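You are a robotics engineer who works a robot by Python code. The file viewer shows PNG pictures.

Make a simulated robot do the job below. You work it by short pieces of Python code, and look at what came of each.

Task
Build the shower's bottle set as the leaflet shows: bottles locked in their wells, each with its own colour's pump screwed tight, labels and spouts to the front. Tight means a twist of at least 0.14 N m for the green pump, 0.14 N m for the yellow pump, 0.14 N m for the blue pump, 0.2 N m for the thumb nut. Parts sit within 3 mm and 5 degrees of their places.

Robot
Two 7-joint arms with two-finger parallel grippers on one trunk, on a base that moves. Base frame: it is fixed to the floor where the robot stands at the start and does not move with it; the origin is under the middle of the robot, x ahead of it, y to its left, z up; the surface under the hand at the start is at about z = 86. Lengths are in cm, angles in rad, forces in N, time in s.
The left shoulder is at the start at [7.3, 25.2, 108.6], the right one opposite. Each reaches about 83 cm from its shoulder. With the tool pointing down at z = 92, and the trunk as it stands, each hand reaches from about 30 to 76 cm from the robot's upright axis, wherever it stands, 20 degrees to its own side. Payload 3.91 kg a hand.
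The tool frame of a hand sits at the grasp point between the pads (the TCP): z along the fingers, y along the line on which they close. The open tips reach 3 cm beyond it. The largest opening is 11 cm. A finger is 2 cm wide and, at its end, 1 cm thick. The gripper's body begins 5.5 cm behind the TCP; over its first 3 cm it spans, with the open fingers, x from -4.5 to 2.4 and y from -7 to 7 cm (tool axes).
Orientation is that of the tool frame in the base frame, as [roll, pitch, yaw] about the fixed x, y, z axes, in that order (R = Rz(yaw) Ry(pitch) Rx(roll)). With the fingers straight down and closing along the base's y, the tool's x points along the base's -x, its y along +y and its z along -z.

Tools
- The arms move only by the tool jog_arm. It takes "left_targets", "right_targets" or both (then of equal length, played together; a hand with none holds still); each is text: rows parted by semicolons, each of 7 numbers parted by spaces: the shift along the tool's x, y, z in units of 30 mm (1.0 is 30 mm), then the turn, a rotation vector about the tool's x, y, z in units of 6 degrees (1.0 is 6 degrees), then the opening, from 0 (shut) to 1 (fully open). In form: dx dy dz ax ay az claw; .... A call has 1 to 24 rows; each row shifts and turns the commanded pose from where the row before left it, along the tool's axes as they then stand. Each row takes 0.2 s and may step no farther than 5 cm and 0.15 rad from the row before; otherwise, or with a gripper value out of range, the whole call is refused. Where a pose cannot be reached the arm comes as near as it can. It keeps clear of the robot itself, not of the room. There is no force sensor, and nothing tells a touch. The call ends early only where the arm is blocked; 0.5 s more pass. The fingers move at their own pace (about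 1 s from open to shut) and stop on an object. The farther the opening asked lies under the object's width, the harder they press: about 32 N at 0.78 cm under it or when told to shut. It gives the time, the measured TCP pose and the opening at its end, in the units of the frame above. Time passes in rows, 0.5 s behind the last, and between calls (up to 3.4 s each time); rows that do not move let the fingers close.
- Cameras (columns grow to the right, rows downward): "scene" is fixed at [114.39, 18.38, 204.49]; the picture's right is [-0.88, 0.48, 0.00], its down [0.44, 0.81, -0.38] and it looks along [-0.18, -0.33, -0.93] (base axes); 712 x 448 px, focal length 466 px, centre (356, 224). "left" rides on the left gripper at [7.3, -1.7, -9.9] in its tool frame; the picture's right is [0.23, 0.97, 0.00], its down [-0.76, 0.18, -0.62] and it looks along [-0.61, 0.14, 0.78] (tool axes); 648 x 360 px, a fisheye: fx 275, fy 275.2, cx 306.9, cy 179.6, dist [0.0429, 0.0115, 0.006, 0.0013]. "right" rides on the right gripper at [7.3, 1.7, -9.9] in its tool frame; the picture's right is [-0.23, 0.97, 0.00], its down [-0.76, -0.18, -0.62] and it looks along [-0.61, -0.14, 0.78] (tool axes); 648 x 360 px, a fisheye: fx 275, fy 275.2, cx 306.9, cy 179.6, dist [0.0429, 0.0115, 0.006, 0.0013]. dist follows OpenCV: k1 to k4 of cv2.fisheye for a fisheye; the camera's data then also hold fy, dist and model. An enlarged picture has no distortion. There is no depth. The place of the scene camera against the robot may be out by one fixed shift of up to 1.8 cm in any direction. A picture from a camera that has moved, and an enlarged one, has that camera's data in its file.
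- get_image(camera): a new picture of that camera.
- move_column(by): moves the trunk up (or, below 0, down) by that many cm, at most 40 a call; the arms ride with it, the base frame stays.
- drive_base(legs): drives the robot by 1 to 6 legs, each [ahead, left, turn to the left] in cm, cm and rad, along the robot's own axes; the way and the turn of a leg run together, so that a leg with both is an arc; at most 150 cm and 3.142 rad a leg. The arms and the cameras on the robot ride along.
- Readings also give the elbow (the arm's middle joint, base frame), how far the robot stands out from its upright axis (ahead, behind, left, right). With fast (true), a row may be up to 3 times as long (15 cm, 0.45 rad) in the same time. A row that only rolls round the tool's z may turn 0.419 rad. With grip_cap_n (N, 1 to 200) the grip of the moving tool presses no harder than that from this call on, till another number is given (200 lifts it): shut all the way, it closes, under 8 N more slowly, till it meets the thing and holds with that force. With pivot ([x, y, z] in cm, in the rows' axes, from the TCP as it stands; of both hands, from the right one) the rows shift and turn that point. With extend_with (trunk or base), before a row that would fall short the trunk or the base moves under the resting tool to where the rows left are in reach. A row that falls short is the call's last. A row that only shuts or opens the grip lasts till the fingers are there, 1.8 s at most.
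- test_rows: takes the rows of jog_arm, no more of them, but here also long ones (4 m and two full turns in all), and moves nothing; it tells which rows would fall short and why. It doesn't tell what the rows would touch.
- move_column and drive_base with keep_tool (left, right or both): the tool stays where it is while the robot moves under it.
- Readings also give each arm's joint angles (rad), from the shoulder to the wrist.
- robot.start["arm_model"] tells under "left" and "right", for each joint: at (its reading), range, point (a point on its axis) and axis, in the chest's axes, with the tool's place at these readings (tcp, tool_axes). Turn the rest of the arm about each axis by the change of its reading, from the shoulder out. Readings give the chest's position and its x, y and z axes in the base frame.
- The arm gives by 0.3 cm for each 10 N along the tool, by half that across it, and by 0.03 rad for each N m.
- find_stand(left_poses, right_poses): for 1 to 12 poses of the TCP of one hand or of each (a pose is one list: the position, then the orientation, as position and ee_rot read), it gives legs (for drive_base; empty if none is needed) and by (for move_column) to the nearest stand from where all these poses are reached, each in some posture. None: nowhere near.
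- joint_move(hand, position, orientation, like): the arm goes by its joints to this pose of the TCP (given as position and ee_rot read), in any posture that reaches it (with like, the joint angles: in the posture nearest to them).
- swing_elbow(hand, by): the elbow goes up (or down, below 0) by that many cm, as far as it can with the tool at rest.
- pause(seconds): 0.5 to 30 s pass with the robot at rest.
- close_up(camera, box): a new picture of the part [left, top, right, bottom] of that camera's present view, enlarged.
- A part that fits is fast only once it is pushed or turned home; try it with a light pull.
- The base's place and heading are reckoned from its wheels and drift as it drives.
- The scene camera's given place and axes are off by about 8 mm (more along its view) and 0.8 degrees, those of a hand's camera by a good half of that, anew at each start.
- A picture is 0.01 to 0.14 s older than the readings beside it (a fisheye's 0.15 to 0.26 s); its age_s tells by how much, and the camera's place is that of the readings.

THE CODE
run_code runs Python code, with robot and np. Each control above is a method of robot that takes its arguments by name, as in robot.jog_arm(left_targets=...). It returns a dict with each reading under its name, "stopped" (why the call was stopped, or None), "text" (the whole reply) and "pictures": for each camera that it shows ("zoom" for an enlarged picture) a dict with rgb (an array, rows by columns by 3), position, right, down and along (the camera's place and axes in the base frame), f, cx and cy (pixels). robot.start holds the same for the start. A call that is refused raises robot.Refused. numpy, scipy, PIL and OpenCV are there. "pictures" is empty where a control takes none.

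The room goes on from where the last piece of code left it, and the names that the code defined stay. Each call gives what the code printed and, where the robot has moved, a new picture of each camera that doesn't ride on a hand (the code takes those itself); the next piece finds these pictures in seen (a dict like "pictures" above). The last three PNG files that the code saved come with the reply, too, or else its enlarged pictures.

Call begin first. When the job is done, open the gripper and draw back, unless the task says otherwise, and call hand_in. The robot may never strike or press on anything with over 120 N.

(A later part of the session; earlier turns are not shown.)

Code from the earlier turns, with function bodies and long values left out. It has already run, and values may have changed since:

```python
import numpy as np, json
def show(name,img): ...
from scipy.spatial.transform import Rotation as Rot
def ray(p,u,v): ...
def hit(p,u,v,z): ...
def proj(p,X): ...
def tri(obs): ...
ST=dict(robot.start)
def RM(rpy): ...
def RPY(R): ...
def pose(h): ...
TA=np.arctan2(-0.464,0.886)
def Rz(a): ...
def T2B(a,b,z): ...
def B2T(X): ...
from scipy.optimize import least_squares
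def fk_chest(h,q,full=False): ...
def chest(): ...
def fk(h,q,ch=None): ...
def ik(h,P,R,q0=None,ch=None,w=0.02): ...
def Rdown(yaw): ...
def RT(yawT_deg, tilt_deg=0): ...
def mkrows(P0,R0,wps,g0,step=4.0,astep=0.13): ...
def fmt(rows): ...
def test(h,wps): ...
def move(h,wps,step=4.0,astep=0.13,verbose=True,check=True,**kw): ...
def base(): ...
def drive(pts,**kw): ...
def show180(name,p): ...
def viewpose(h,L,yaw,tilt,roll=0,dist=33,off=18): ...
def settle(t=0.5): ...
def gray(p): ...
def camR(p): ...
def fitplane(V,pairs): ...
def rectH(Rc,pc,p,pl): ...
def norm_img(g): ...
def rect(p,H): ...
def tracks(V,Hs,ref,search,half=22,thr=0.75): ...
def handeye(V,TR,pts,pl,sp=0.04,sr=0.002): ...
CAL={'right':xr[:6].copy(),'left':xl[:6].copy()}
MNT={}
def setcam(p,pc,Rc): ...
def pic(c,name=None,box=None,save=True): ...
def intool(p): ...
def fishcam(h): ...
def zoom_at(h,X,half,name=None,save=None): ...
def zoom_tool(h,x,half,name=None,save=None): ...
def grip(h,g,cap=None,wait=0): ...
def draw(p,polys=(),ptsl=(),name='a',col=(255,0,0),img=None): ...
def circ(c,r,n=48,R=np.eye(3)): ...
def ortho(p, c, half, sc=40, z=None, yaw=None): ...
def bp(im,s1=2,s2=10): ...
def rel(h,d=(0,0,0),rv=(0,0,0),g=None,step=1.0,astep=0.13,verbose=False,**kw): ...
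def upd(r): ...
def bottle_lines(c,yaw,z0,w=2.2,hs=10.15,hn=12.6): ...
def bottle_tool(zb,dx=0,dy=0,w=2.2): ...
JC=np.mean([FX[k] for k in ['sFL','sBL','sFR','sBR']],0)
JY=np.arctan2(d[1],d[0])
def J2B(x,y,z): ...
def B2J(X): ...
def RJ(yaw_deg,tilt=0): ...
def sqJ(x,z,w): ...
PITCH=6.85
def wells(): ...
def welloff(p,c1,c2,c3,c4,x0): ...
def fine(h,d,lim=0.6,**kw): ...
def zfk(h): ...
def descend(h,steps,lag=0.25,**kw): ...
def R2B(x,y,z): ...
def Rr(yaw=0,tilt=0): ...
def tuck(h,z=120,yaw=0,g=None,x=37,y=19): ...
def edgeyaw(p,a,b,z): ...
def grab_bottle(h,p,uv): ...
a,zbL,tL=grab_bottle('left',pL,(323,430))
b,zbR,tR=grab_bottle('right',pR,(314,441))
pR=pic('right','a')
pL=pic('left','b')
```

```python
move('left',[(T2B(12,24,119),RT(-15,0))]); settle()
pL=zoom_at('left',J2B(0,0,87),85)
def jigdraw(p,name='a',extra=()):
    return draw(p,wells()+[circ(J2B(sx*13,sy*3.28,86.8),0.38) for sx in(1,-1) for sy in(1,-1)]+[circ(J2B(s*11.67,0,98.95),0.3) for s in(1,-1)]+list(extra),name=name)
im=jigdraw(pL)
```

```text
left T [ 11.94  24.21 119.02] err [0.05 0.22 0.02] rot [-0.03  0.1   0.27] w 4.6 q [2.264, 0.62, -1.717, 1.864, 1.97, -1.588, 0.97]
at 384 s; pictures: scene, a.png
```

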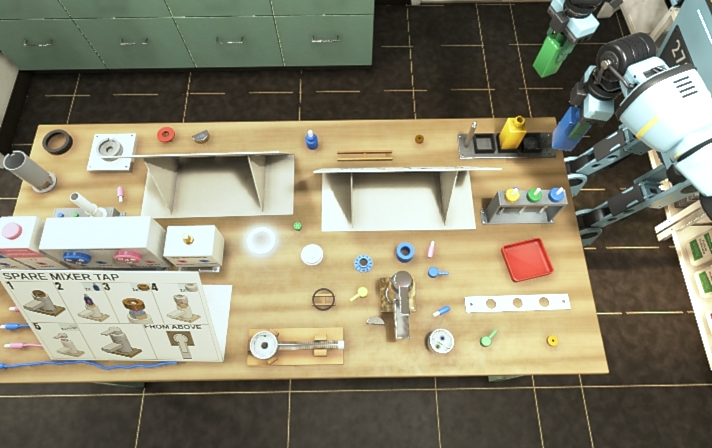

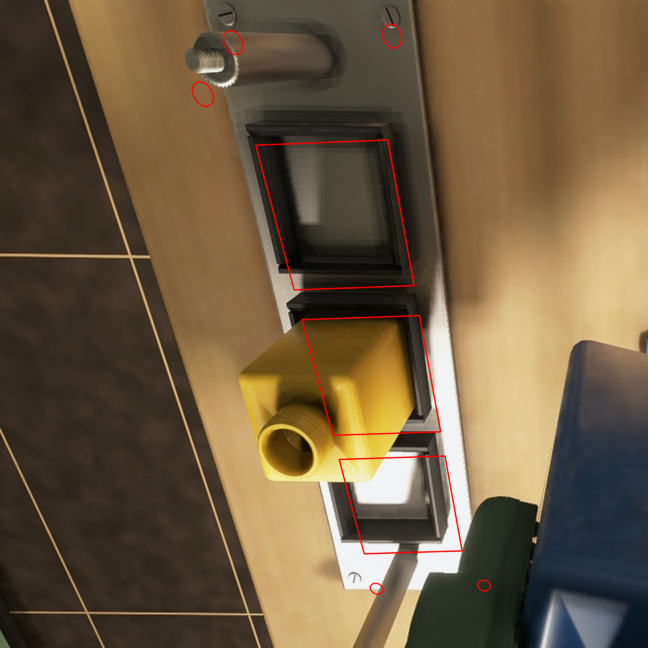

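```python
def refit(obs):
    global JC,JY
    def f(x):
        return np.concatenate([proj(p,np.r_[(JC+np.r_[x[:2],0]+Rz(JY+x[2])@np.r_[X[:2],0])[:2],X[2]])-uv for p,X,uv in obs])
    s=least_squares(f,np.zeros(3)); JC=JC+np.r_[s.x[:2],0]; JY+=s.x[2]
    print('jig',B2T(JC),np.degrees(JY-TA).round(2),'res',s.fun.round(1))
refit([(pL,(-13,-3.28,86.8),(226,14)),(pL,(-13,3.28,86.8),(390.5,16)),(pL,(13,-3.28,86.8),(354.5,578)),(pL,(-11.67,0,98.95),(194,60)),(pL,(-PITCH-2.78,-2.78,88.6),(246,125)),(pL,(-PITCH+2.78,-2.78,88.6),(279,272)),(pL,(PITCH+2.78,-2.78,88.6),(343,542))])
move('left',[(R2B(37,26,121),Rr(0))])
move('right',[(J2B(-PITCH,0,113),RJ(0))]); settle()
tR=intool(zoom_tool('right',[2.3,0,9.4],45)); show('a',tR['rgb'])
pR=zoom_at('right',J2B(-PITCH-3,0,88.6),70); im=jigdraw(pR,'b')
```

```text
jig [15.84 10.26 86.93] -1.97 res [ 0.4  1.2 -1.2  1.5  0.5 -1.8 -1.1  3.9  0.1 -4.6  1.7 -2.5  0.5 -1.7]
left T [  7.45  36.03 121.12] err [ 0.02 -0.16  0.12] rot [ 0.13  0.06 -0.26] w 4.6 q [2.377, 0.991, -1.726, 2.063, 2.004, -1.716, 1.077]
right T [  9.07  10.56 112.94] err [ 0.09  0.02 -0.06] rot [0.09 0.08 0.3 ] w 4.56 q [2.016, 0.232, -1.534, 1.773, -1.361, 1.611, -1.571]
at 387 s; pictures: scene, a.png, b.png
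```

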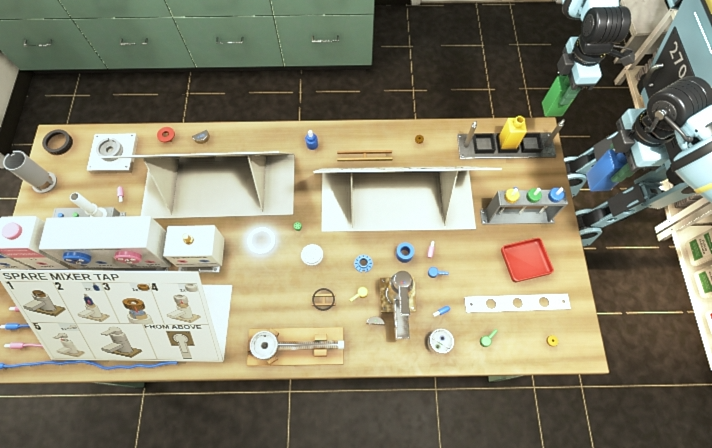

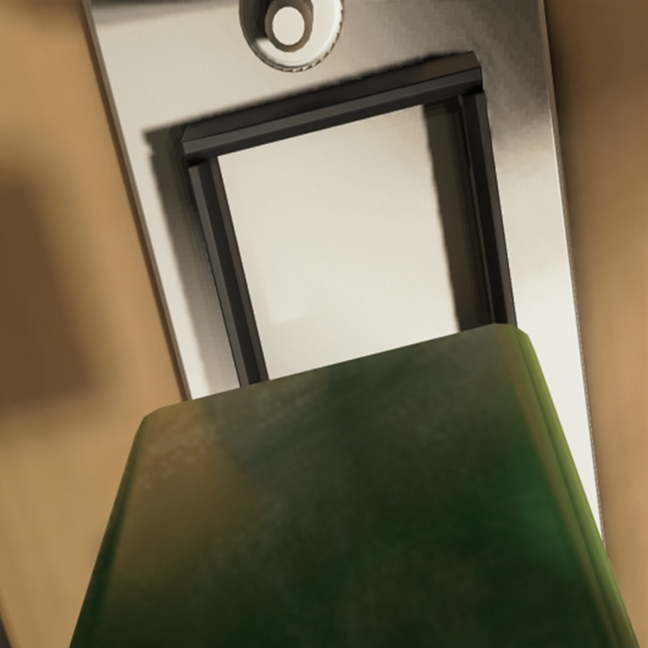

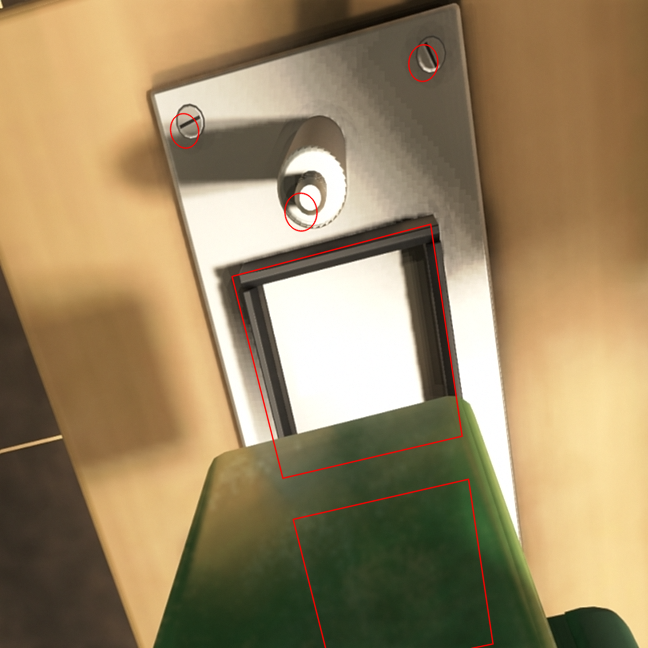

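```python
def refit(obs,yaw=True):
    global JC,JY
    def f(x):
        return np.concatenate([proj(p,np.r_[(JC+np.r_[x[:2],0]+Rz(JY+(x[2] if yaw else 0))@np.r_[X[:2],0])[:2],X[2]])-uv for p,X,uv in obs])
    s=least_squares(f,np.zeros(3)); JC=JC+np.r_[s.x[:2],0]; JY+=s.x[2] if yaw else 0
    print('jig',B2T(JC),np.degrees(JY-TA).round(2),'shift',s.x[:2],'res',s.fun.round(1))
refit([(pR,(-13,-3.28,86.8),(190,121)),(pR,(-13,3.28,86.8),(430,54)),(pR,(-11.67,0,98.95),(308.5,197))],yaw=False)
E=np.array([hit(tR,u,v,9.43) for u,v in [(143,418),(162,408),(495,323),(526,332)]]); print(E)
bR=np.array([E[1:3,0].mean()-2.22,0,9.43]); print(bR)
Pt,Rt=pR['tcp']; d=J2B(-PITCH,0,0)-(Pt+Rt@bR); print(d[:2])
fine('right',(d[0],d[1],0)); rel('right',(0,0,89.1+9.43-zfk('right')),step=2.5,verbose=True); settle()
pR=zoom_at('right',J2B(-PITCH-3,0,88.6),70); im=jigdraw(pR,'b')
```

```text
jig [15.67 10.47 86.93] -1.97 shift [-0.05  0.27] res [-0.4 -0.2 -0.5 -1.6  0.6  1.3]
[[ 2.04 -2.17  9.43]
 [ 2.1  -1.93  9.43]
 [ 2.13  1.95  9.43]
 [ 1.96  2.27  9.43]]
[-0.11  0.    9.43]
[-0.14  0.22]
right T [ 8.86 10.43 98.57] w 4.56
at 390 s; pictures: scene, b.png
```

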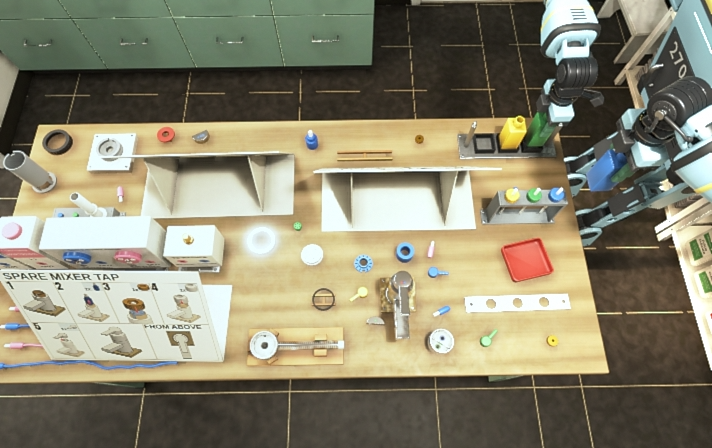

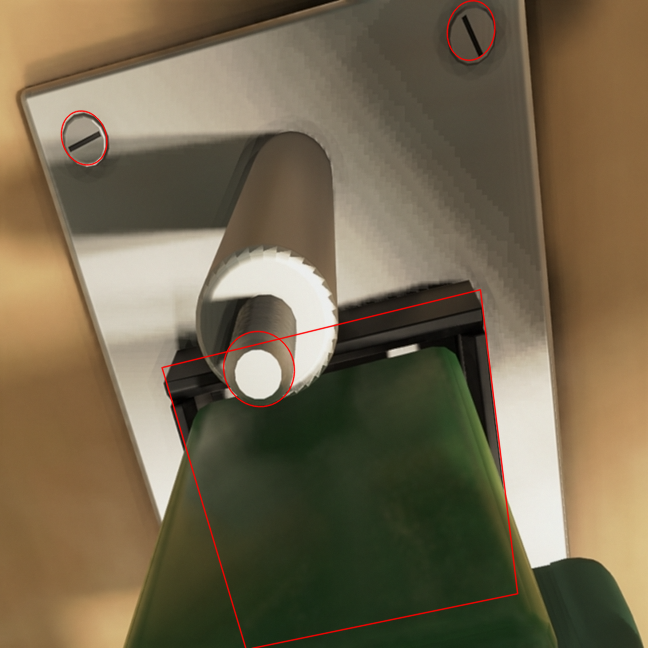

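```python
PITCH=6.8
def wells(): return [sqJ(x,88.9,2.76) for x in(-PITCH,0,PITCH)]
A=np.array([B2J(hit(pR,u,v,88.9)) for u,v in [(165,383),(483,303)]]); print(A)
Pt,Rt=pR['tcp']; bb=B2J(Pt+Rt@bR); print(bb,np.degrees(Rot.from_matrix(Rt@RJ(0).T).as_rotvec()))
o=A.mean(0)[:2]+[2.76,0]-bb[:2]; print(o)
fine('right',Rz(JY)@np.r_[o,0],lim=0.3)
ok=descend('right',[0.6,0.6,0.6,0.4,0.2,0.15,0.15,0.1],lag=0.2); settle()
zb=zfk('right')-9.43; print('bottom',zb)
if zb<86.95:
    rel('right',(0,0,0.2)); grip('right',5.2/11); grip('right',7/11)
    rel('right',(0,0,12),step=2.5,verbose=True); settle()
pR=zoom_at('right',J2B(-PITCH,0,94),80); draw(pR,bottle_lines(J2B(-PITCH,0,0),JY,86.7,w=2.3),name='b')
```

```text
[[-9.44 -2.74 88.9 ]
 [-9.48  2.78 88.9 ]]
[-6.82 -0.07 89.16] [0.19 0.09 0.44]
[0.12 0.09]
cmd 97.92 z 97.94 lag 0.02
cmd 97.32 z 97.39 lag 0.07
cmd 96.72 z 96.79 lag 0.07
cmd 96.32 z 96.38 lag 0.06
cmd 96.12 z 96.05 lag -0.07
cmd 95.97 z 95.98 lag 0.01
cmd 95.82 z 95.94 lag 0.11
cmd 95.72 z 95.94 lag 0.22
bottom 86.50806489182025
right width 5.18
right width 7.02
right T [  8.91  10.53 107.83] w 7.02
at 400 s; pictures: scene, b.png
```

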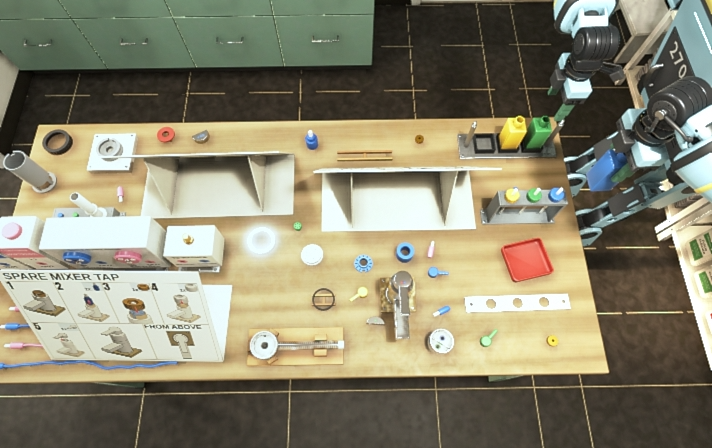

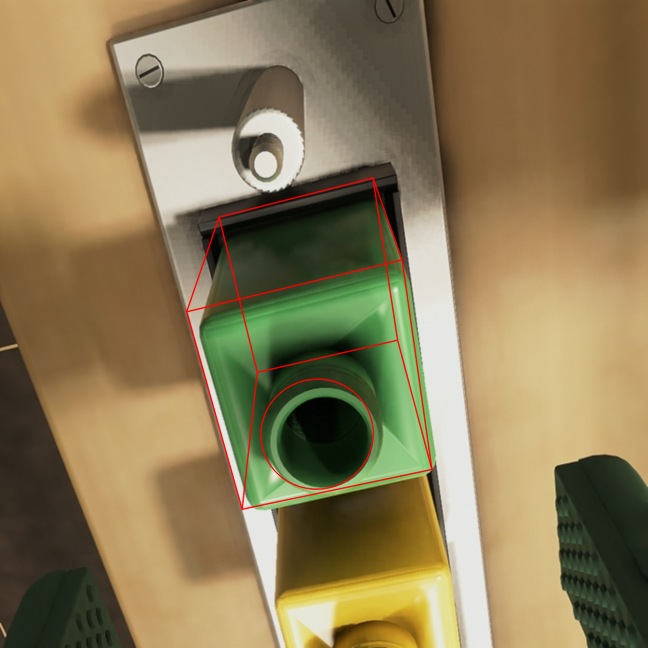

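```python
move('right',[(T2B(9,4,112),RT(30,0),1.0),(T2B(12,-2,110),RT(55,15))]); settle()
pR=pic('right','a')
pS=pic('scene','b',[470,170,590,245])
```

```text
right T [ 11.94  -1.91 110.16] err [-0.01  0.11  0.16] rot [ 0.09 -0.36  0.04] w 10.99 q [1.871, 0.724, -1.466, 2.082, -1.573, 1.428, -2.742]
at 402 s; pictures: scene, a.png, b.png
```

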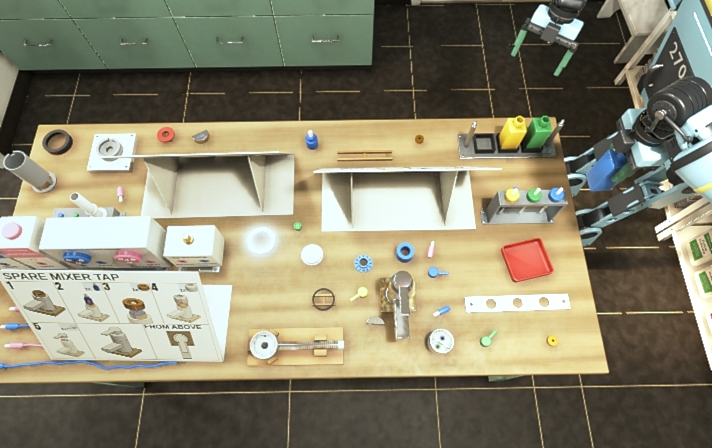

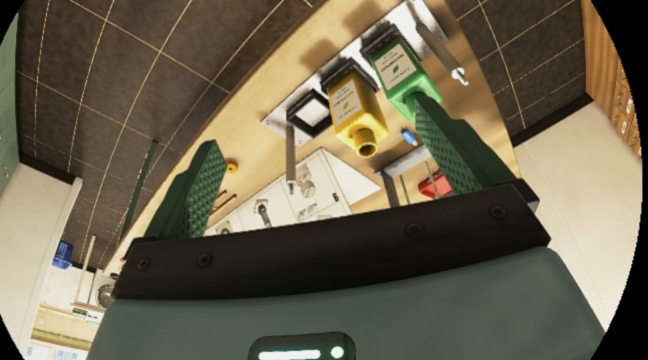

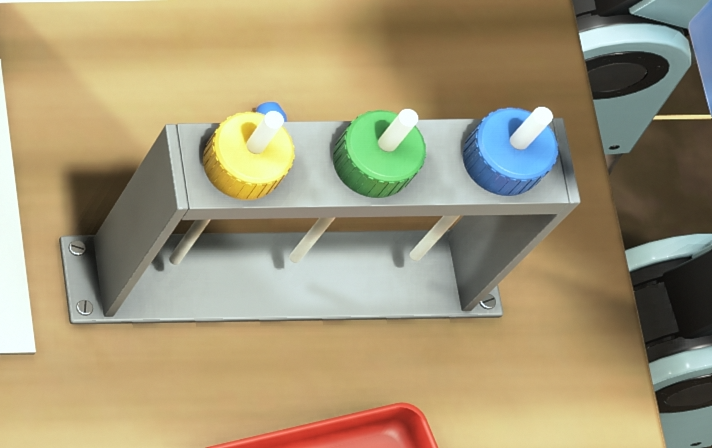

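```python
def zvert(p,uv,xy):
    o,d=ray(p,*uv); t=((np.array(xy)-o[:2])@d[:2])/(d[:2]@d[:2]); return o+t*d
b0=hit(pS,105,316,86.4); t0=zvert(pS,(181,222),b0[:2]); t1=zvert(pS,(176,210),b0[:2]); print(B2T(b0),t0[2],t1[2])
c=(hit(pS,77,247,86.4)+hit(pS,85,307,86.4))/2; print(B2T(c))
o,d=ray(pS,274,119); o=B2T(o); d=Rz(-TA)@d; print(o+d*(B2T(c)[1]-o[1])/d[1])
o,d=ray(pS,174,263); o=B2T(o); d=Rz(-TA)@d; print(o+d*(B2T(c)[1]-o[1])/d[1])
P=J2B(PITCH,0,95.5); q,e=ik('left',P,RJ(0)); ch=chest(); pts_=[B2T(ch[0]+ch[1]@x) for x in fk_chest('left',q,True)[2]]; print(q,e,pts_[3],pts_[5])
```

```text
[24.78 34.43 86.4 ] 97.45529451476438 98.08635770511242
[25.65 32.45 86.4 ]
[ 21.88  32.45 102.71]
[21.75 32.45 87.87]
[ 1.84  0.1  -1.9   1.23  1.71 -1.27  1.08] 3.722164292029962e-05 [  6.85  35.41 123.15] [ 22.47  10.25 114.5 ]
at 402 s; pictures: none, as the robot has not moved
```

```python
move('right',[(T2B(16,-10,104),RT(50,22))])
move('left',[(J2B(PITCH-3,4,119),RJ(0)),(J2B(PITCH,0,113),RJ(0))]); settle()
tL=intool(zoom_tool('left',[2.3,0,9.5],45)); a=tL['rgb']
pL=zoom_at('left',J2B(PITCH-3,0,92),80); b=jigdraw(pL,None,bottle_lines(J2B(0,0,0),JY,86.7,w=2.3))
show('a',np.hstack([a,b]))
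```

```text
right T [ 16.05 -10.05 103.89] err [ 0.02 -0.07 -0.11] rot [0.16 0.25 0.  ] w 10.99 q [1.703, 0.965, -1.485, 2.044, -1.707, 1.218, -2.934]
left T [ 22.45  10.12 112.98] err [-0.08 -0.1  -0.02] rot [-0.05  0.09  0.07] w 4.6 q [2.117, 0.11, -1.787, 1.222, 1.92, -1.508, 1.042]
at 406 s; pictures: scene, a.png
```

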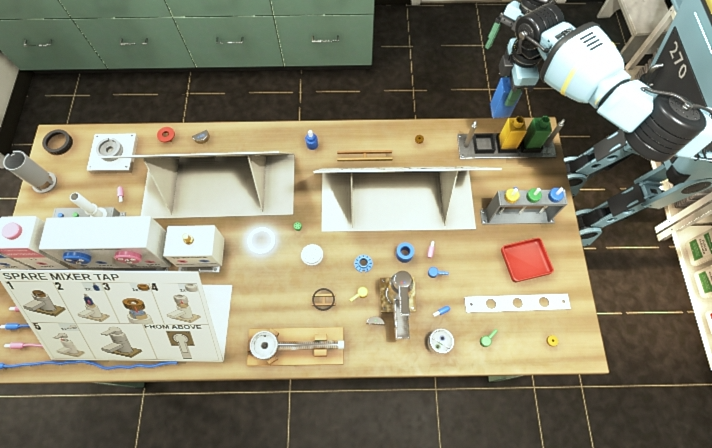

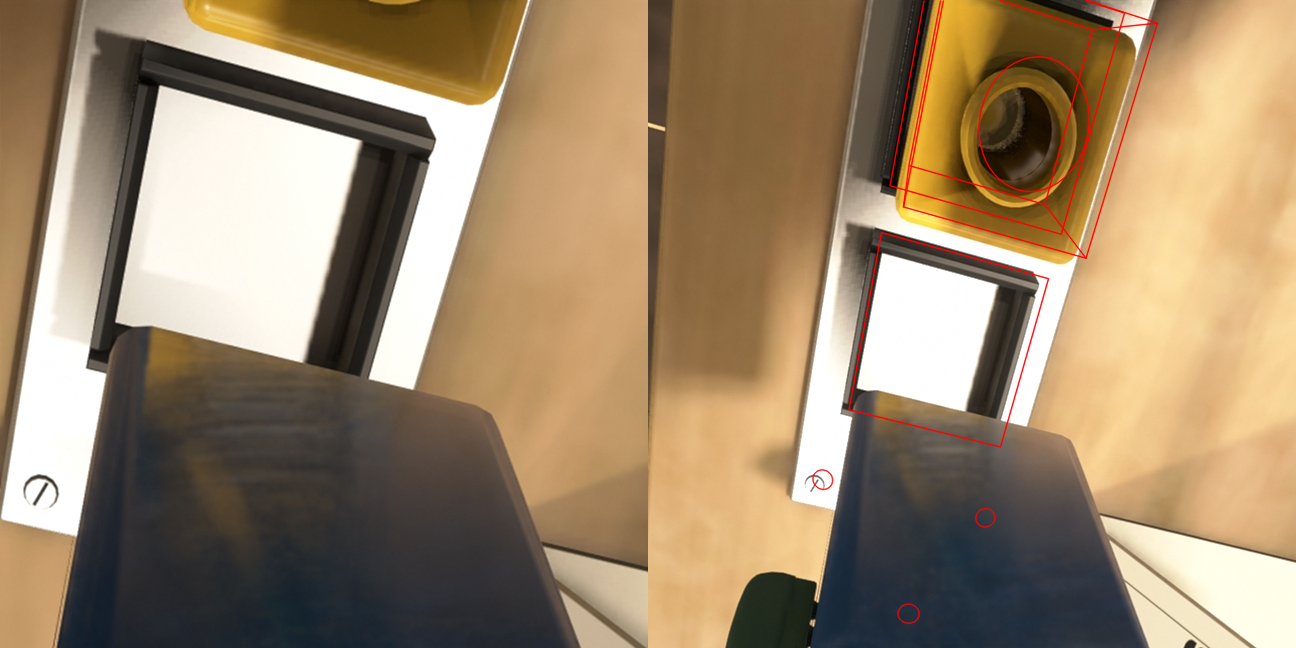

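```python
def inbase(pt):
    Pt,Rt=pt['tcp']; return setcam(pt,Pt+Rt@pt['position'],Rt@camR(pt))
pB=inbase(tL)
A=np.array([B2J(hit(pB,u,v,88.9)) for u,v in [(140,58),(435,137),(87,368)]]); print(A)
E=np.array([hit(tL,u,v,9.5) for u,v in [(115,343),(140,326),(475,405),(494,420)]]); print(E)
bL=np.array([E[1:3,0].mean()-2.22,0,9.5])
Pt,Rt=pB['tcp']; bb=B2J(Pt+Rt@bL); print(bL,bb,np.degrees(Rot.from_matrix(Rt@RJ(0).T).as_rotvec()))
o=np.array([(A[0,0]+A[2,0])/2,(A[0,1]+A[1,1])/2])-bb[:2]; print(o)
fine('left',Rz(JY)@np.r_[o,0]); rel('left',(0,0,89.3+9.5-zfk('left')),step=2.5,verbose=True); settle()
pL=zoom_at('left',J2B(PITCH-2.7,0,88.9),55); pR=zoom_at('right',J2B(PITCH,0,89.5),32)
show('a',np.hstack([pL['rgb'],pR['rgb']]))
```

```text
[[ 4.26 -3.04 88.9 ]
 [ 4.23  2.5  88.9 ]
 [ 9.78 -3.   88.9 ]]
[[ 1.86 -2.31  9.5 ]
 [ 2.1  -2.07  9.5 ]
 [ 2.14  1.93  9.5 ]
 [ 2.03  2.21  9.5 ]]
[-0.1  0.   9.5] [  6.97  -0.21 103.37] [-0.16  0.19  0.2 ]
[ 0.05 -0.06]
left T [22.62 10.32 98.76] w 4.6
at 409 s; pictures: scene, a.png
```

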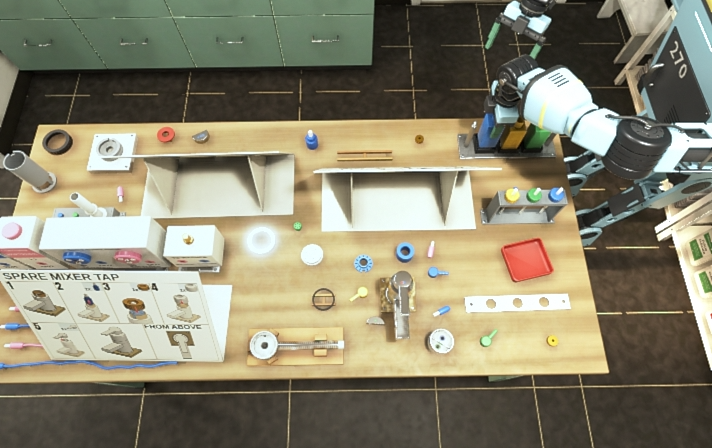

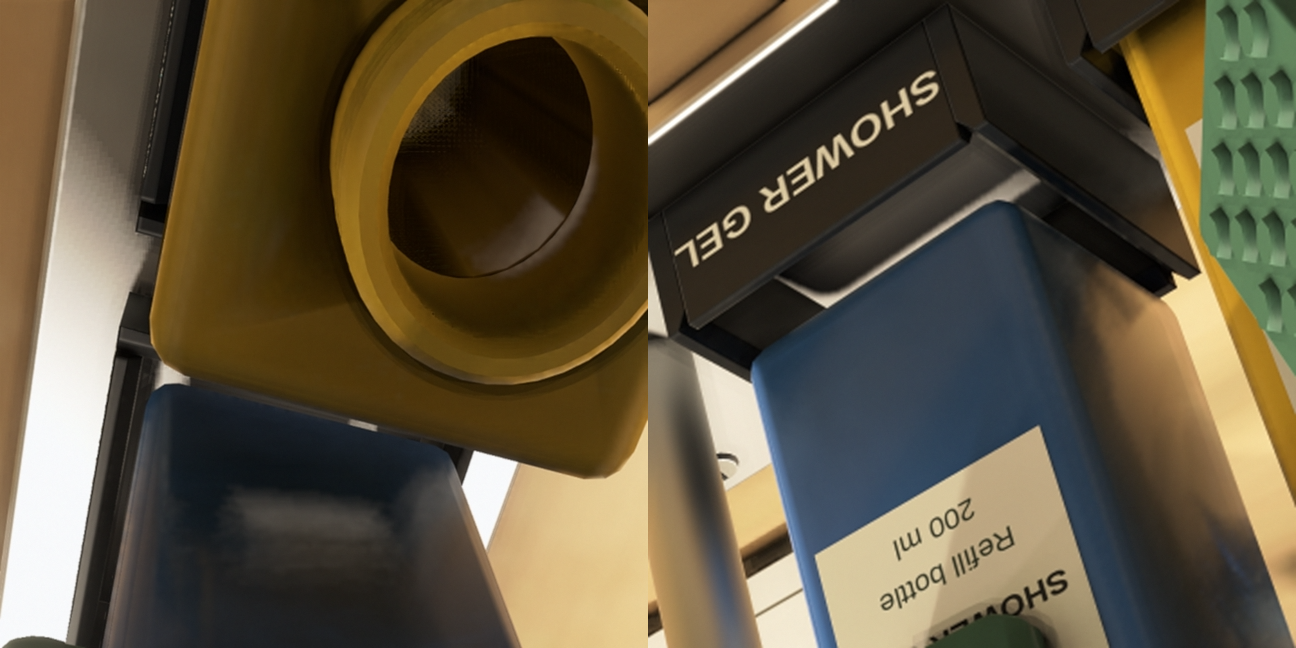

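```python
A=np.array([B2J(hit(pL,u,v,88.9)) for u,v in [(122,320),(80,555),(471,455)]]); print(A)
Pt,Rt=pL['tcp']; bb=B2J(Pt+Rt@bL); o=np.array([A[0,0]+2.76,(A[0,1]+A[2,1])/2])-bb[:2]; print(bb,o)
fine('left',Rz(JY)@np.r_[o,0],lim=0.35)
ok=descend('left',[0.6,0.6,0.6,0.5,0.2,0.15,0.15,0.1,0.1],lag=0.2); settle()
zb=zfk('left')-9.5; print('bottom',zb)
if zb<86.95:
    rel('left',(0,0,0.2)); grip('left',5.2/11); grip('left',7/11)
    rel('left',(0,0,14),step=2.5,verbose=True); settle()
pR=zoom_at('right',J2B(0,0,92),110,'a')
```

```text
[[ 4.22 -2.74 88.9 ]
 [ 7.76 -2.78 88.9 ]
 [ 4.86  2.72 88.9 ]]
[ 7.04  0.16 89.11] [-0.06 -0.17]
cmd 98.18 z 98.20 lag 0.02
cmd 97.58 z 97.68 lag 0.10
cmd 96.98 z 97.06 lag 0.08
cmd 96.48 z 96.46 lag -0.02
cmd 96.28 z 96.26 lag -0.01
cmd 96.13 z 96.17 lag 0.04
cmd 95.98 z 96.12 lag 0.14
cmd 95.88 z 96.08 lag 0.20
bottom 86.6203552538619
left width 5.18
left width 7.01
left T [ 22.31   9.9  109.95] w 7.01
at 418 s; pictures: scene, a.png
```

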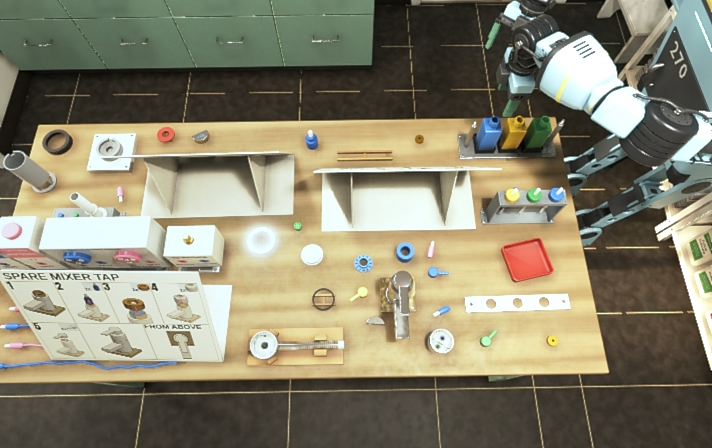

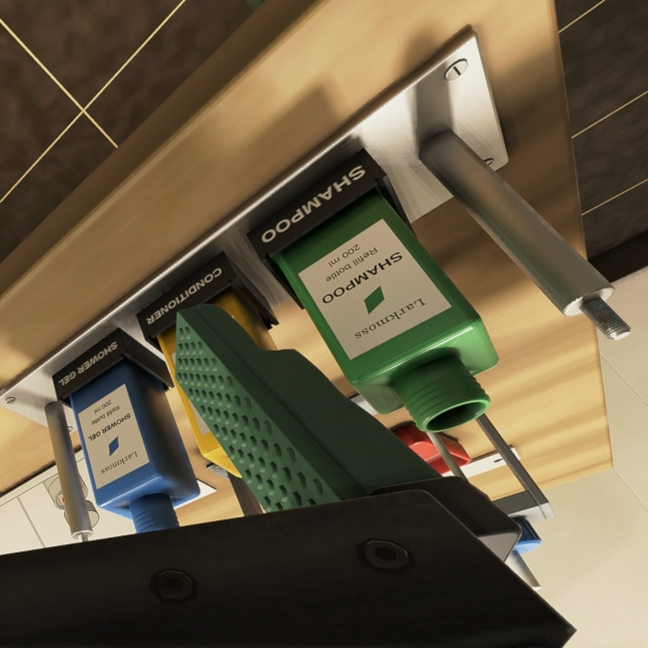

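```python
tuck('left',g=0.6); tuck('right',g=0.6)
r=drive([(-29,57)])
BAR=T2B(19.8,56.3,86.3)
move('right',[(T2B(18,56,112),RT(0,0),1.0)]) if False else None
move('left',[(R2B(37,28,118),Rr(0))])
move('right',[(T2B(19,50,116),RT(0,0),1.0),(T2B(19.5,57,110),RT(-80,0),1.0)]); settle()
OB=[zoom_at('right',BAR,140,'a')]
```

```text
left T [  7.31  29.06 119.99] err [-0.07 -0.08 -0.01] rot [-0.11 -0.14 -0.03] w 6.6 q [2.368, 0.817, -1.726, 2.07, 2.025, -1.614, 1.237]
right T [  7.12  -8.66 120.22] err [-0.03  0.23  0.22] rot [-0.19 -0.16 -0.26] w 6.59 q [2.126, 0.789, -1.428, 2.059, -1.199, 1.782, -1.815]
base [-28.8  57.3  -0.8] stopped None stands out [41.3, 28.0, 54.3, 53.3]
left T [  8.72  84.74 118.  ] err [ 0.07 -0.06  0.  ] rot [-0.24 -0.    0.02] w 6.6 q [2.327, 1.065, -1.74, 2.098, 1.929, -1.688, 1.028]
right T [ 19.47  56.95 109.81] err [-0.05 -0.03 -0.19] rot [ 0.03  0.09 -0.51] w 11.01 q [1.995, 0.159, -1.648, 1.414, -1.389, 1.55, -0.503]
at 433 s; pictures: scene, a.png
```

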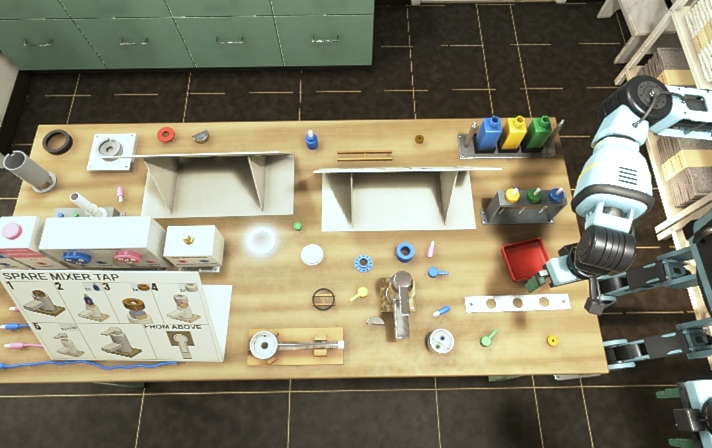

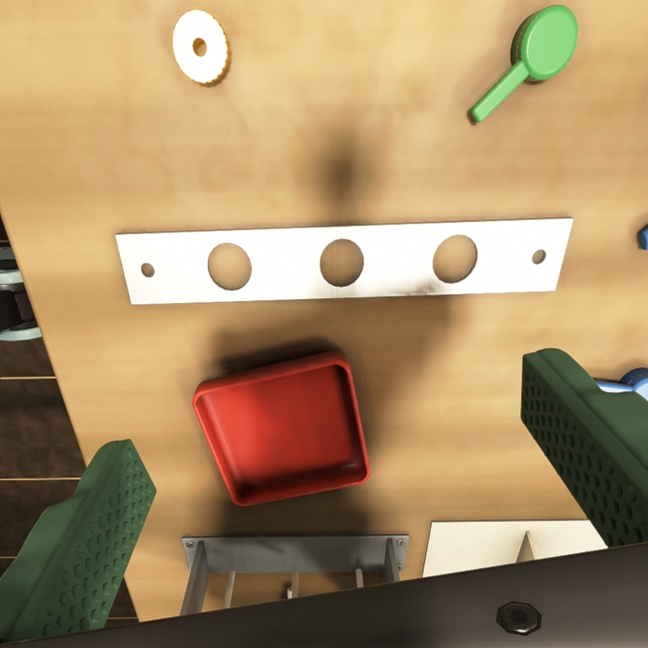

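```python
H=np.array([B2T(hit(OB[0],u,v,86.3)) for u,v in [(147.5,270),(229.5,266.5),(341.5,262.5),(455,259),(539,257)]]); print(H, np.linalg.norm(np.diff(H,axis=0),axis=1))
C=np.array([B2T(hit(OB[0],u,v,86.3)) for u,v in [(116,234),(131,304),(556,291),(572,218)]]); print(C)
BAR=T2B(*H[2]); by=np.degrees(np.arctan2(*(H[4]-H[0])[1::-1])); print(by)
N1=hit(OB[0],199,47,87.5); print(B2T(N1))
move('right',[(T2B(H[2][0]+1,H[2][1]+7.5,95),RT(-90,15),1.0)]); settle()
OB.append(zoom_at('right',BAR,45,'a'))
```

```text
[[ 9.28 57.11 86.3 ]
 [14.31 57.02 86.3 ]
 [21.11 56.85 86.3 ]
 [27.94 56.65 86.3 ]
 [32.96 56.48 86.3 ]] [5.03 6.8  6.83 5.03]
[[ 7.93 59.14 86.3 ]
 [ 7.74 55.21 86.3 ]
 [34.46 54.45 86.3 ]
 [34.4  58.44 86.3 ]]
-1.543946530610317
[14.51 66.79 87.5 ]
NOT MOVED: right hand would fall short: row 5 (row 5: the arm would meet the robot's body; short by 0.7 cm and 0.017 rad; the last pose is in reach with the trunk moved by -5.0 cm; with extend_with the robot looks for a place from which the rows are in reach)
Traceback (most recent call last):
  File "code78", line 6, in <module>
    move('right',[(T2B(H[2][0]+1,H[2][1]+7.5,95),RT(-90,15),1.0)]); settle()
    ~~~~^^^^^^^^^^^^^^^^^^^^^^^^^^^^^^^^^^^^^^^^^^^^^^^^^^^^^^^^^^
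  File "code10", line 8, in move
    print('NOT MOVED:',t); raise RuntimeError('unreachable')
                           ^^^^^^^^^^^^^^^^^^^^^^^^^^^^^^^^^
RuntimeError: unreachable
at 433 s; pictures: scene
```

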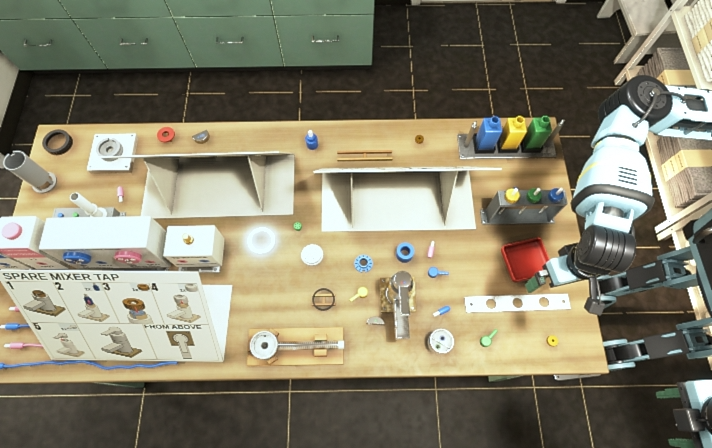

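```python
move('right',[(T2B(17,40,114),RT(0,0),0.6)])
move('left',[(T2B(22,70,106),RT(-60,0),1.0),(T2B(22.5,65,95),RT(-90,15),1.0)]); settle()
OB.append(zoom_at('left',BAR,40,'a'))
```

```text
right T [ 17.11  39.9  114.13] err [ 0.05 -0.14  0.13] rot [-0.13  0.32  0.45] w 6.61 q [2.026, 0.644, -1.559, 1.77, -1.377, 1.679, -2.019]
left T [22.39 65.03 94.94] err [-0.09  0.08 -0.06] rot [ 0.46  0.17 -0.29] w 11.0 q [1.724, 0.473, -1.754, 1.501, 1.656, -1.133, -0.572]
at 439 s; pictures: scene, a.png
```

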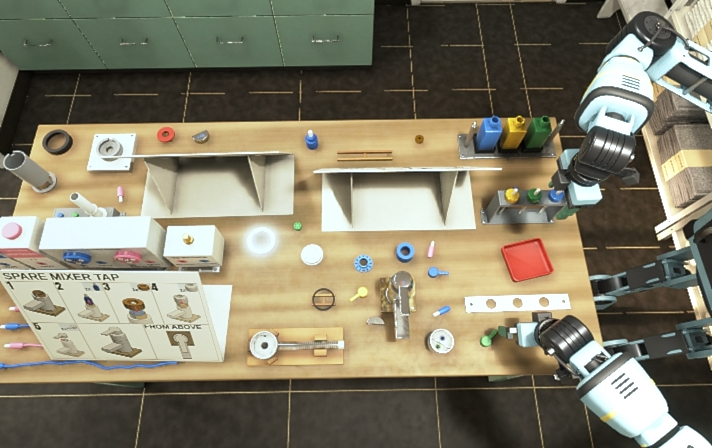

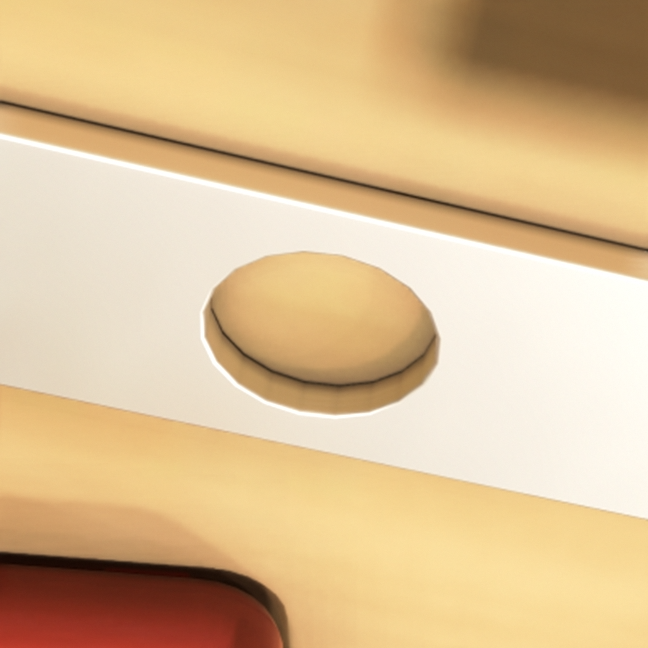

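```python
p=OB[-1]
b0=hit(p,324,175,86.0); print(zvert(p,(324,207),b0[:2])); b0=hit(p,330,385,86.0); print(zvert(p,(330,415),b0[:2]))
X,e=tri([(OB[0],341.5,262.5),(p,320.5,333)]); print(B2T(X),e)
print('hole',np.linalg.norm(hit(p,202,315,86.4)-hit(p,439,350,86.4)),'width',np.linalg.norm(hit(p,335,209,86.4)-hit(p,306,449,86.4)))
move('left',[(T2B(18,67,97),RT(-40,0),0.4),(N1+[0,0,5.5],RT(0,0),0.38)]); settle()
pL=zoom_at('left',N1,35); draw(pL,[circ(N1,1.25),circ(N1,0.33)],name='a')
```

```text
[67.42 16.32 86.48]
[66.41 13.12 86.47]
[21.14 56.91 86.55] [0.04, 0.04]
hole 2.7027967481376662 width 4.02109778155433
left T [14.5  66.66 92.83] err [-0.07 -0.12 -0.17] rot [-0.44 -0.03  0.1 ] w 4.2 q [1.794, 0.482, -1.894, 1.808, 1.47, -1.244, 1.358]
at 443 s; pictures: scene, a.png
```

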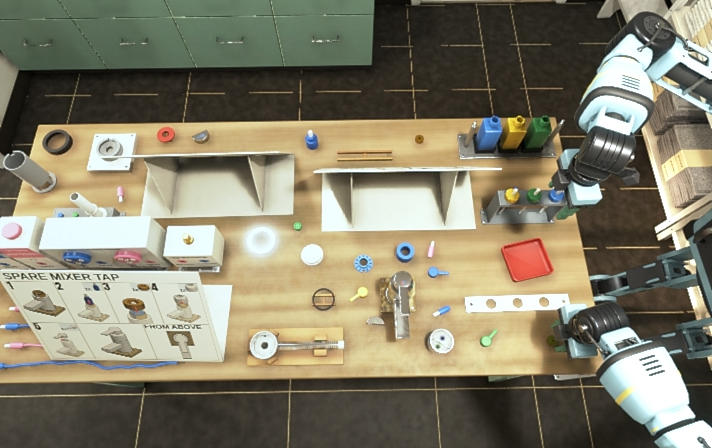

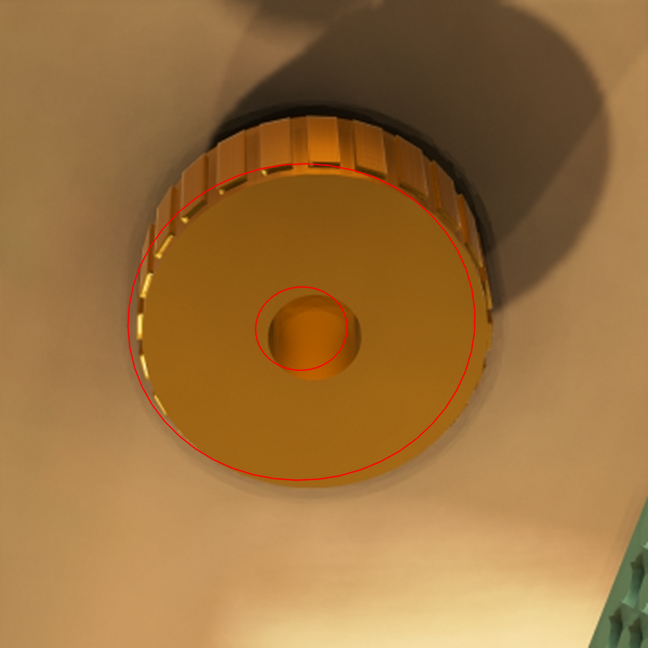

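```python
def nutpic(h,z=1.65,name=None):
    p1=intool(zoom_tool(h,[0,0,2],42)); return draw(p1,[circ([0,0,z],1.25),circ([0,0,z],0.33)],name=name),p1
d=hit(pL,315,337,87.5)-pL['tcp'][0]; print(d)
fine('left',(d[0],d[1],0)); rel('left',(0,0,89.15-zfk('left')),verbose=True); settle(); print(zfk('left'))
a,p1=nutpic('left',name='a')
```

```text
[ 0.14  0.06 -5.42]
left T [14.53 66.96 89.05] w 4.2
89.11651614939711
at 445 s; pictures: scene, a.png
```

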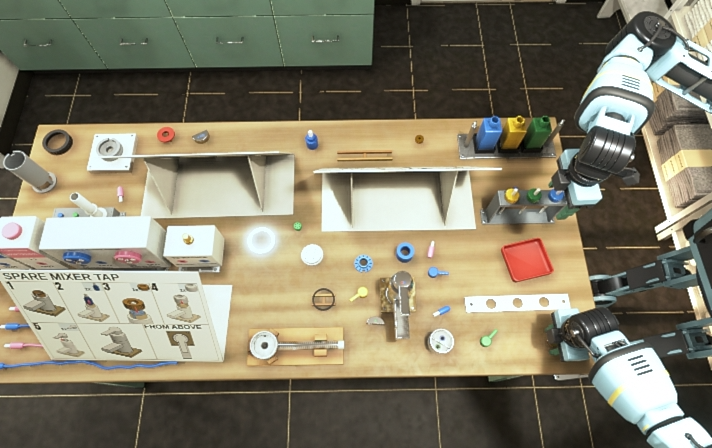

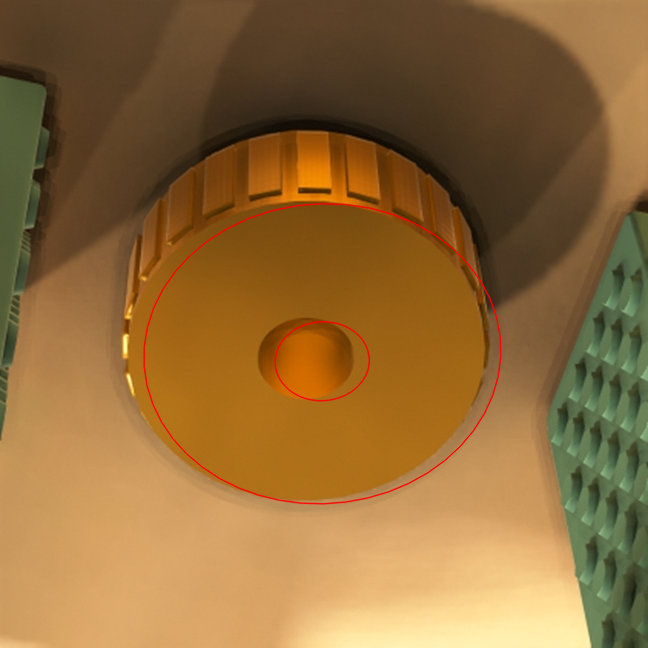

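```python
x=hit(p1,305.5,359,1.62); print(x)
P,R=pose('left'); fine('left',R@np.r_[x[:2],0])
def grab_nut(h):
    grip(h,2.8/11); grip(h,2.35/11,cap=5); grip(h,1.95/11,cap=8); settle()
    assert ST[h+'_grip_width']>2.3
    a,_=nutpic(h); rel(h,(0,0,3),verbose=True); settle(); b,p=nutpic(h); show('a',np.hstack([a,b])); return p
tN1=grab_nut('left')
```

```text
[ 0.01 -0.12  1.62]
left width 2.78
left width 2.44
left width 2.44
left T [14.63 66.84 92.18] w 2.44
at 449 s; pictures: scene, a.png
```

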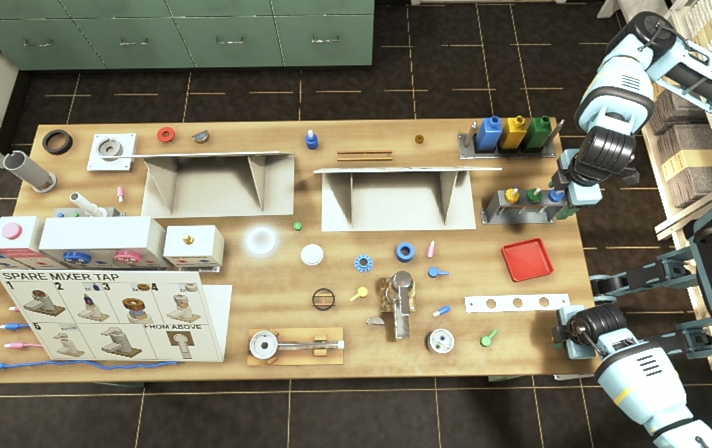

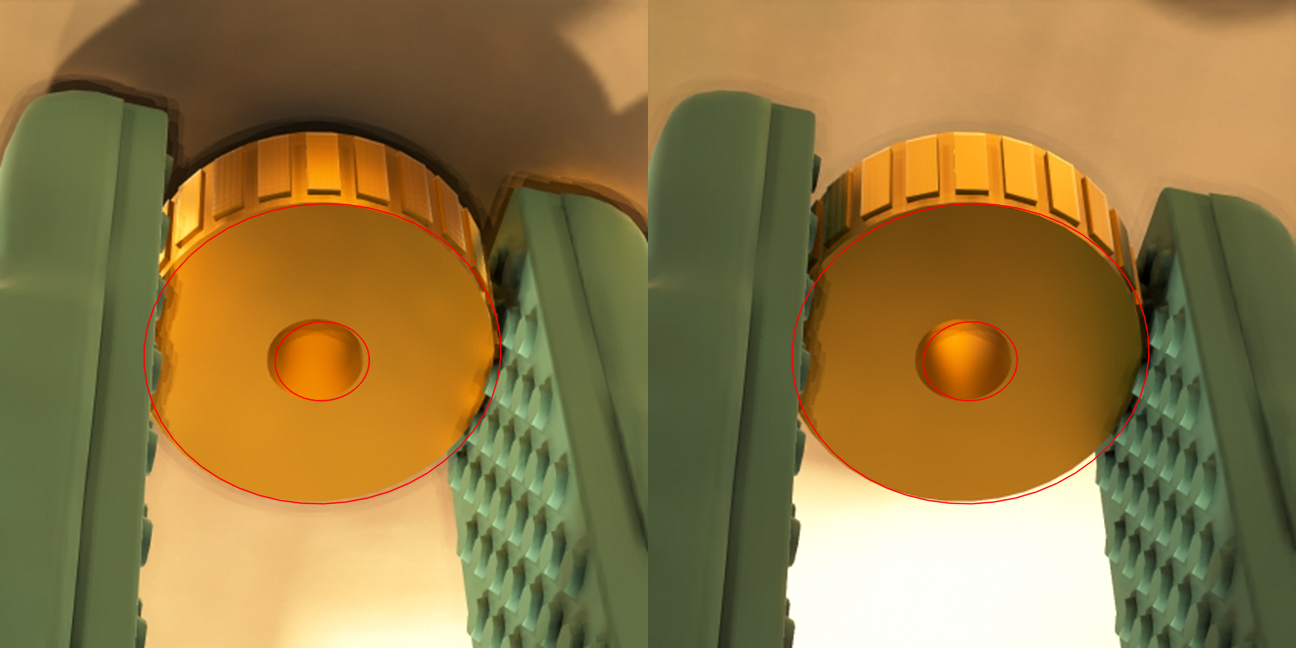

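```python
CAL['left'][:3]+=MNT['left'][1].T@np.array([0,0.05,0])
move('left',[(T2B(14,70,104),RT(0,0)),(R2B(37,26,118),Rr(0))],step=3)
BAR=X.copy(); BAR[2]=86.5
print(test('right',[(np.r_[BAR[:2],112],RT(by,0)),(np.r_[BAR[:2],89],RT(by,0))]))
move('right',[(np.r_[BAR[:2],112],RT(by,0),0.55),(np.r_[BAR[:2],93],RT(by,0),0.55)]); settle()
def barlines(c,R,zs=(0,)):
    out=[]
    for z in zs:
        out+=[np.array(c)+np.array([[13.25,2,z],[-13.25,2,z],[-13.25,-2,z],[13.25,-2,z],[13.25,2,z]])@R.T]
        out+=[circ(np.array(c)+R@[x,0,z],r,R=R) for x,r in [(-11.75,0.37),(-6.8,1.35),(0,1.35),(6.8,1.35),(11.75,0.37)]]
    return out
pR=pic('right','a',[170,0,440,200]); draw(pR,barlines(BAR,Rz(TA+np.radians(by))),name='a')
```

```text
left T [  8.59  82.65 118.09] err [-0.06 -0.07  0.09] rot [0.03 0.24 0.14] w 2.44 q [2.265, 1.016, -1.655, 2.103, 1.934, -1.709, 1.1]
every row is in reach
right T [21.02 56.93 92.84] err [-0.1   0.07 -0.16] rot [ 0.1  -0.12 -0.07] w 6.04 q [1.679, 0.113, -1.745, 1.276, -1.641, 1.351, -1.943]
at 455 s; pictures: scene, a.png
```

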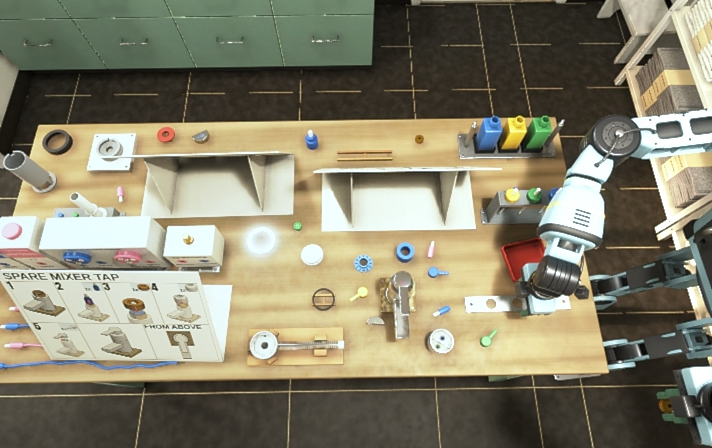

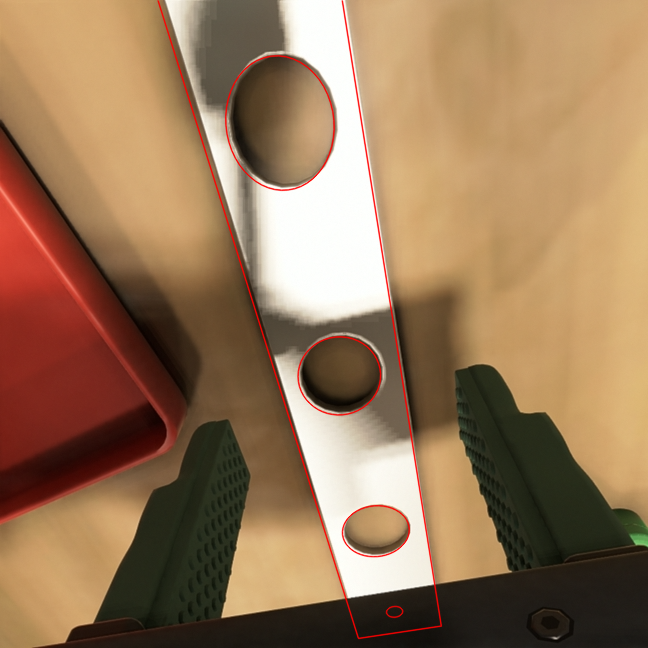

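```python
d=hit(pR,342,372.5,86.5)-pR['tcp'][0]; print(d)
fine('right',(d[0],d[1],0),g=5.0/11); rel('right',(0,0,89.3-zfk('right')),verbose=True)
z0=zfk('right'); c=z0
for i in range(8):
    rel('right',(0,0,-0.08)); c-=0.08; z=zfk('right'); print(round(c,2),round(z,2))
    if z-c>0.14: break
rel('right',(0,0,z-c)); print(zfk('right'))
grip('right',4.35/11); grip('right',3.8/11,cap=6); settle()
tB=intool(pic('right','a',[200,20,420,200])); draw(tB,barlines([0,0,2.52],np.eye(3)),name='a')
```

```text
[-0.03  0.04 -6.34]
right T [21.15 57.   89.41] w 5.01
89.25 89.22
89.17 89.21
89.09 89.09
89.01 88.98
88.93 88.99
88.85 88.99
88.97673138151532
right width 4.5
right width 3.98
at 461 s; pictures: scene, a.png
```

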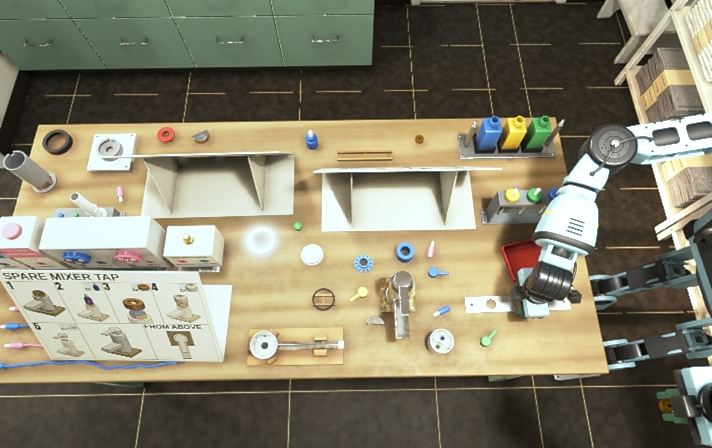

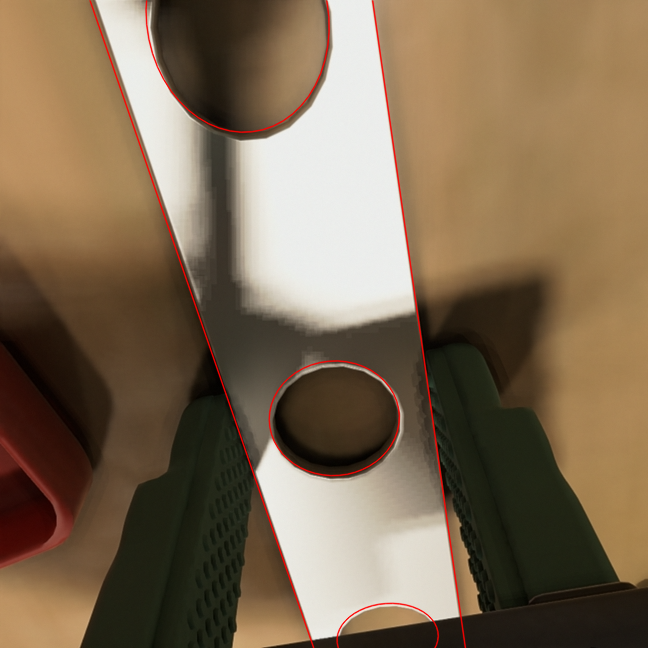

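```python
grip('right',3.4/11,cap=12); settle()
assert ST['right_grip_width']>3.8
rel('right',(0,0,1.5),step=0.5,verbose=True); settle(1.5)
tB=intool(pic('right','a',[110,0,510,160])); draw(tB,barlines([-0.08,0,2.5],np.eye(3)),name='a')
```

```text
right width 3.97
right T [21.21 56.96 90.45] w 3.97
at 465 s; pictures: scene, a.png
```

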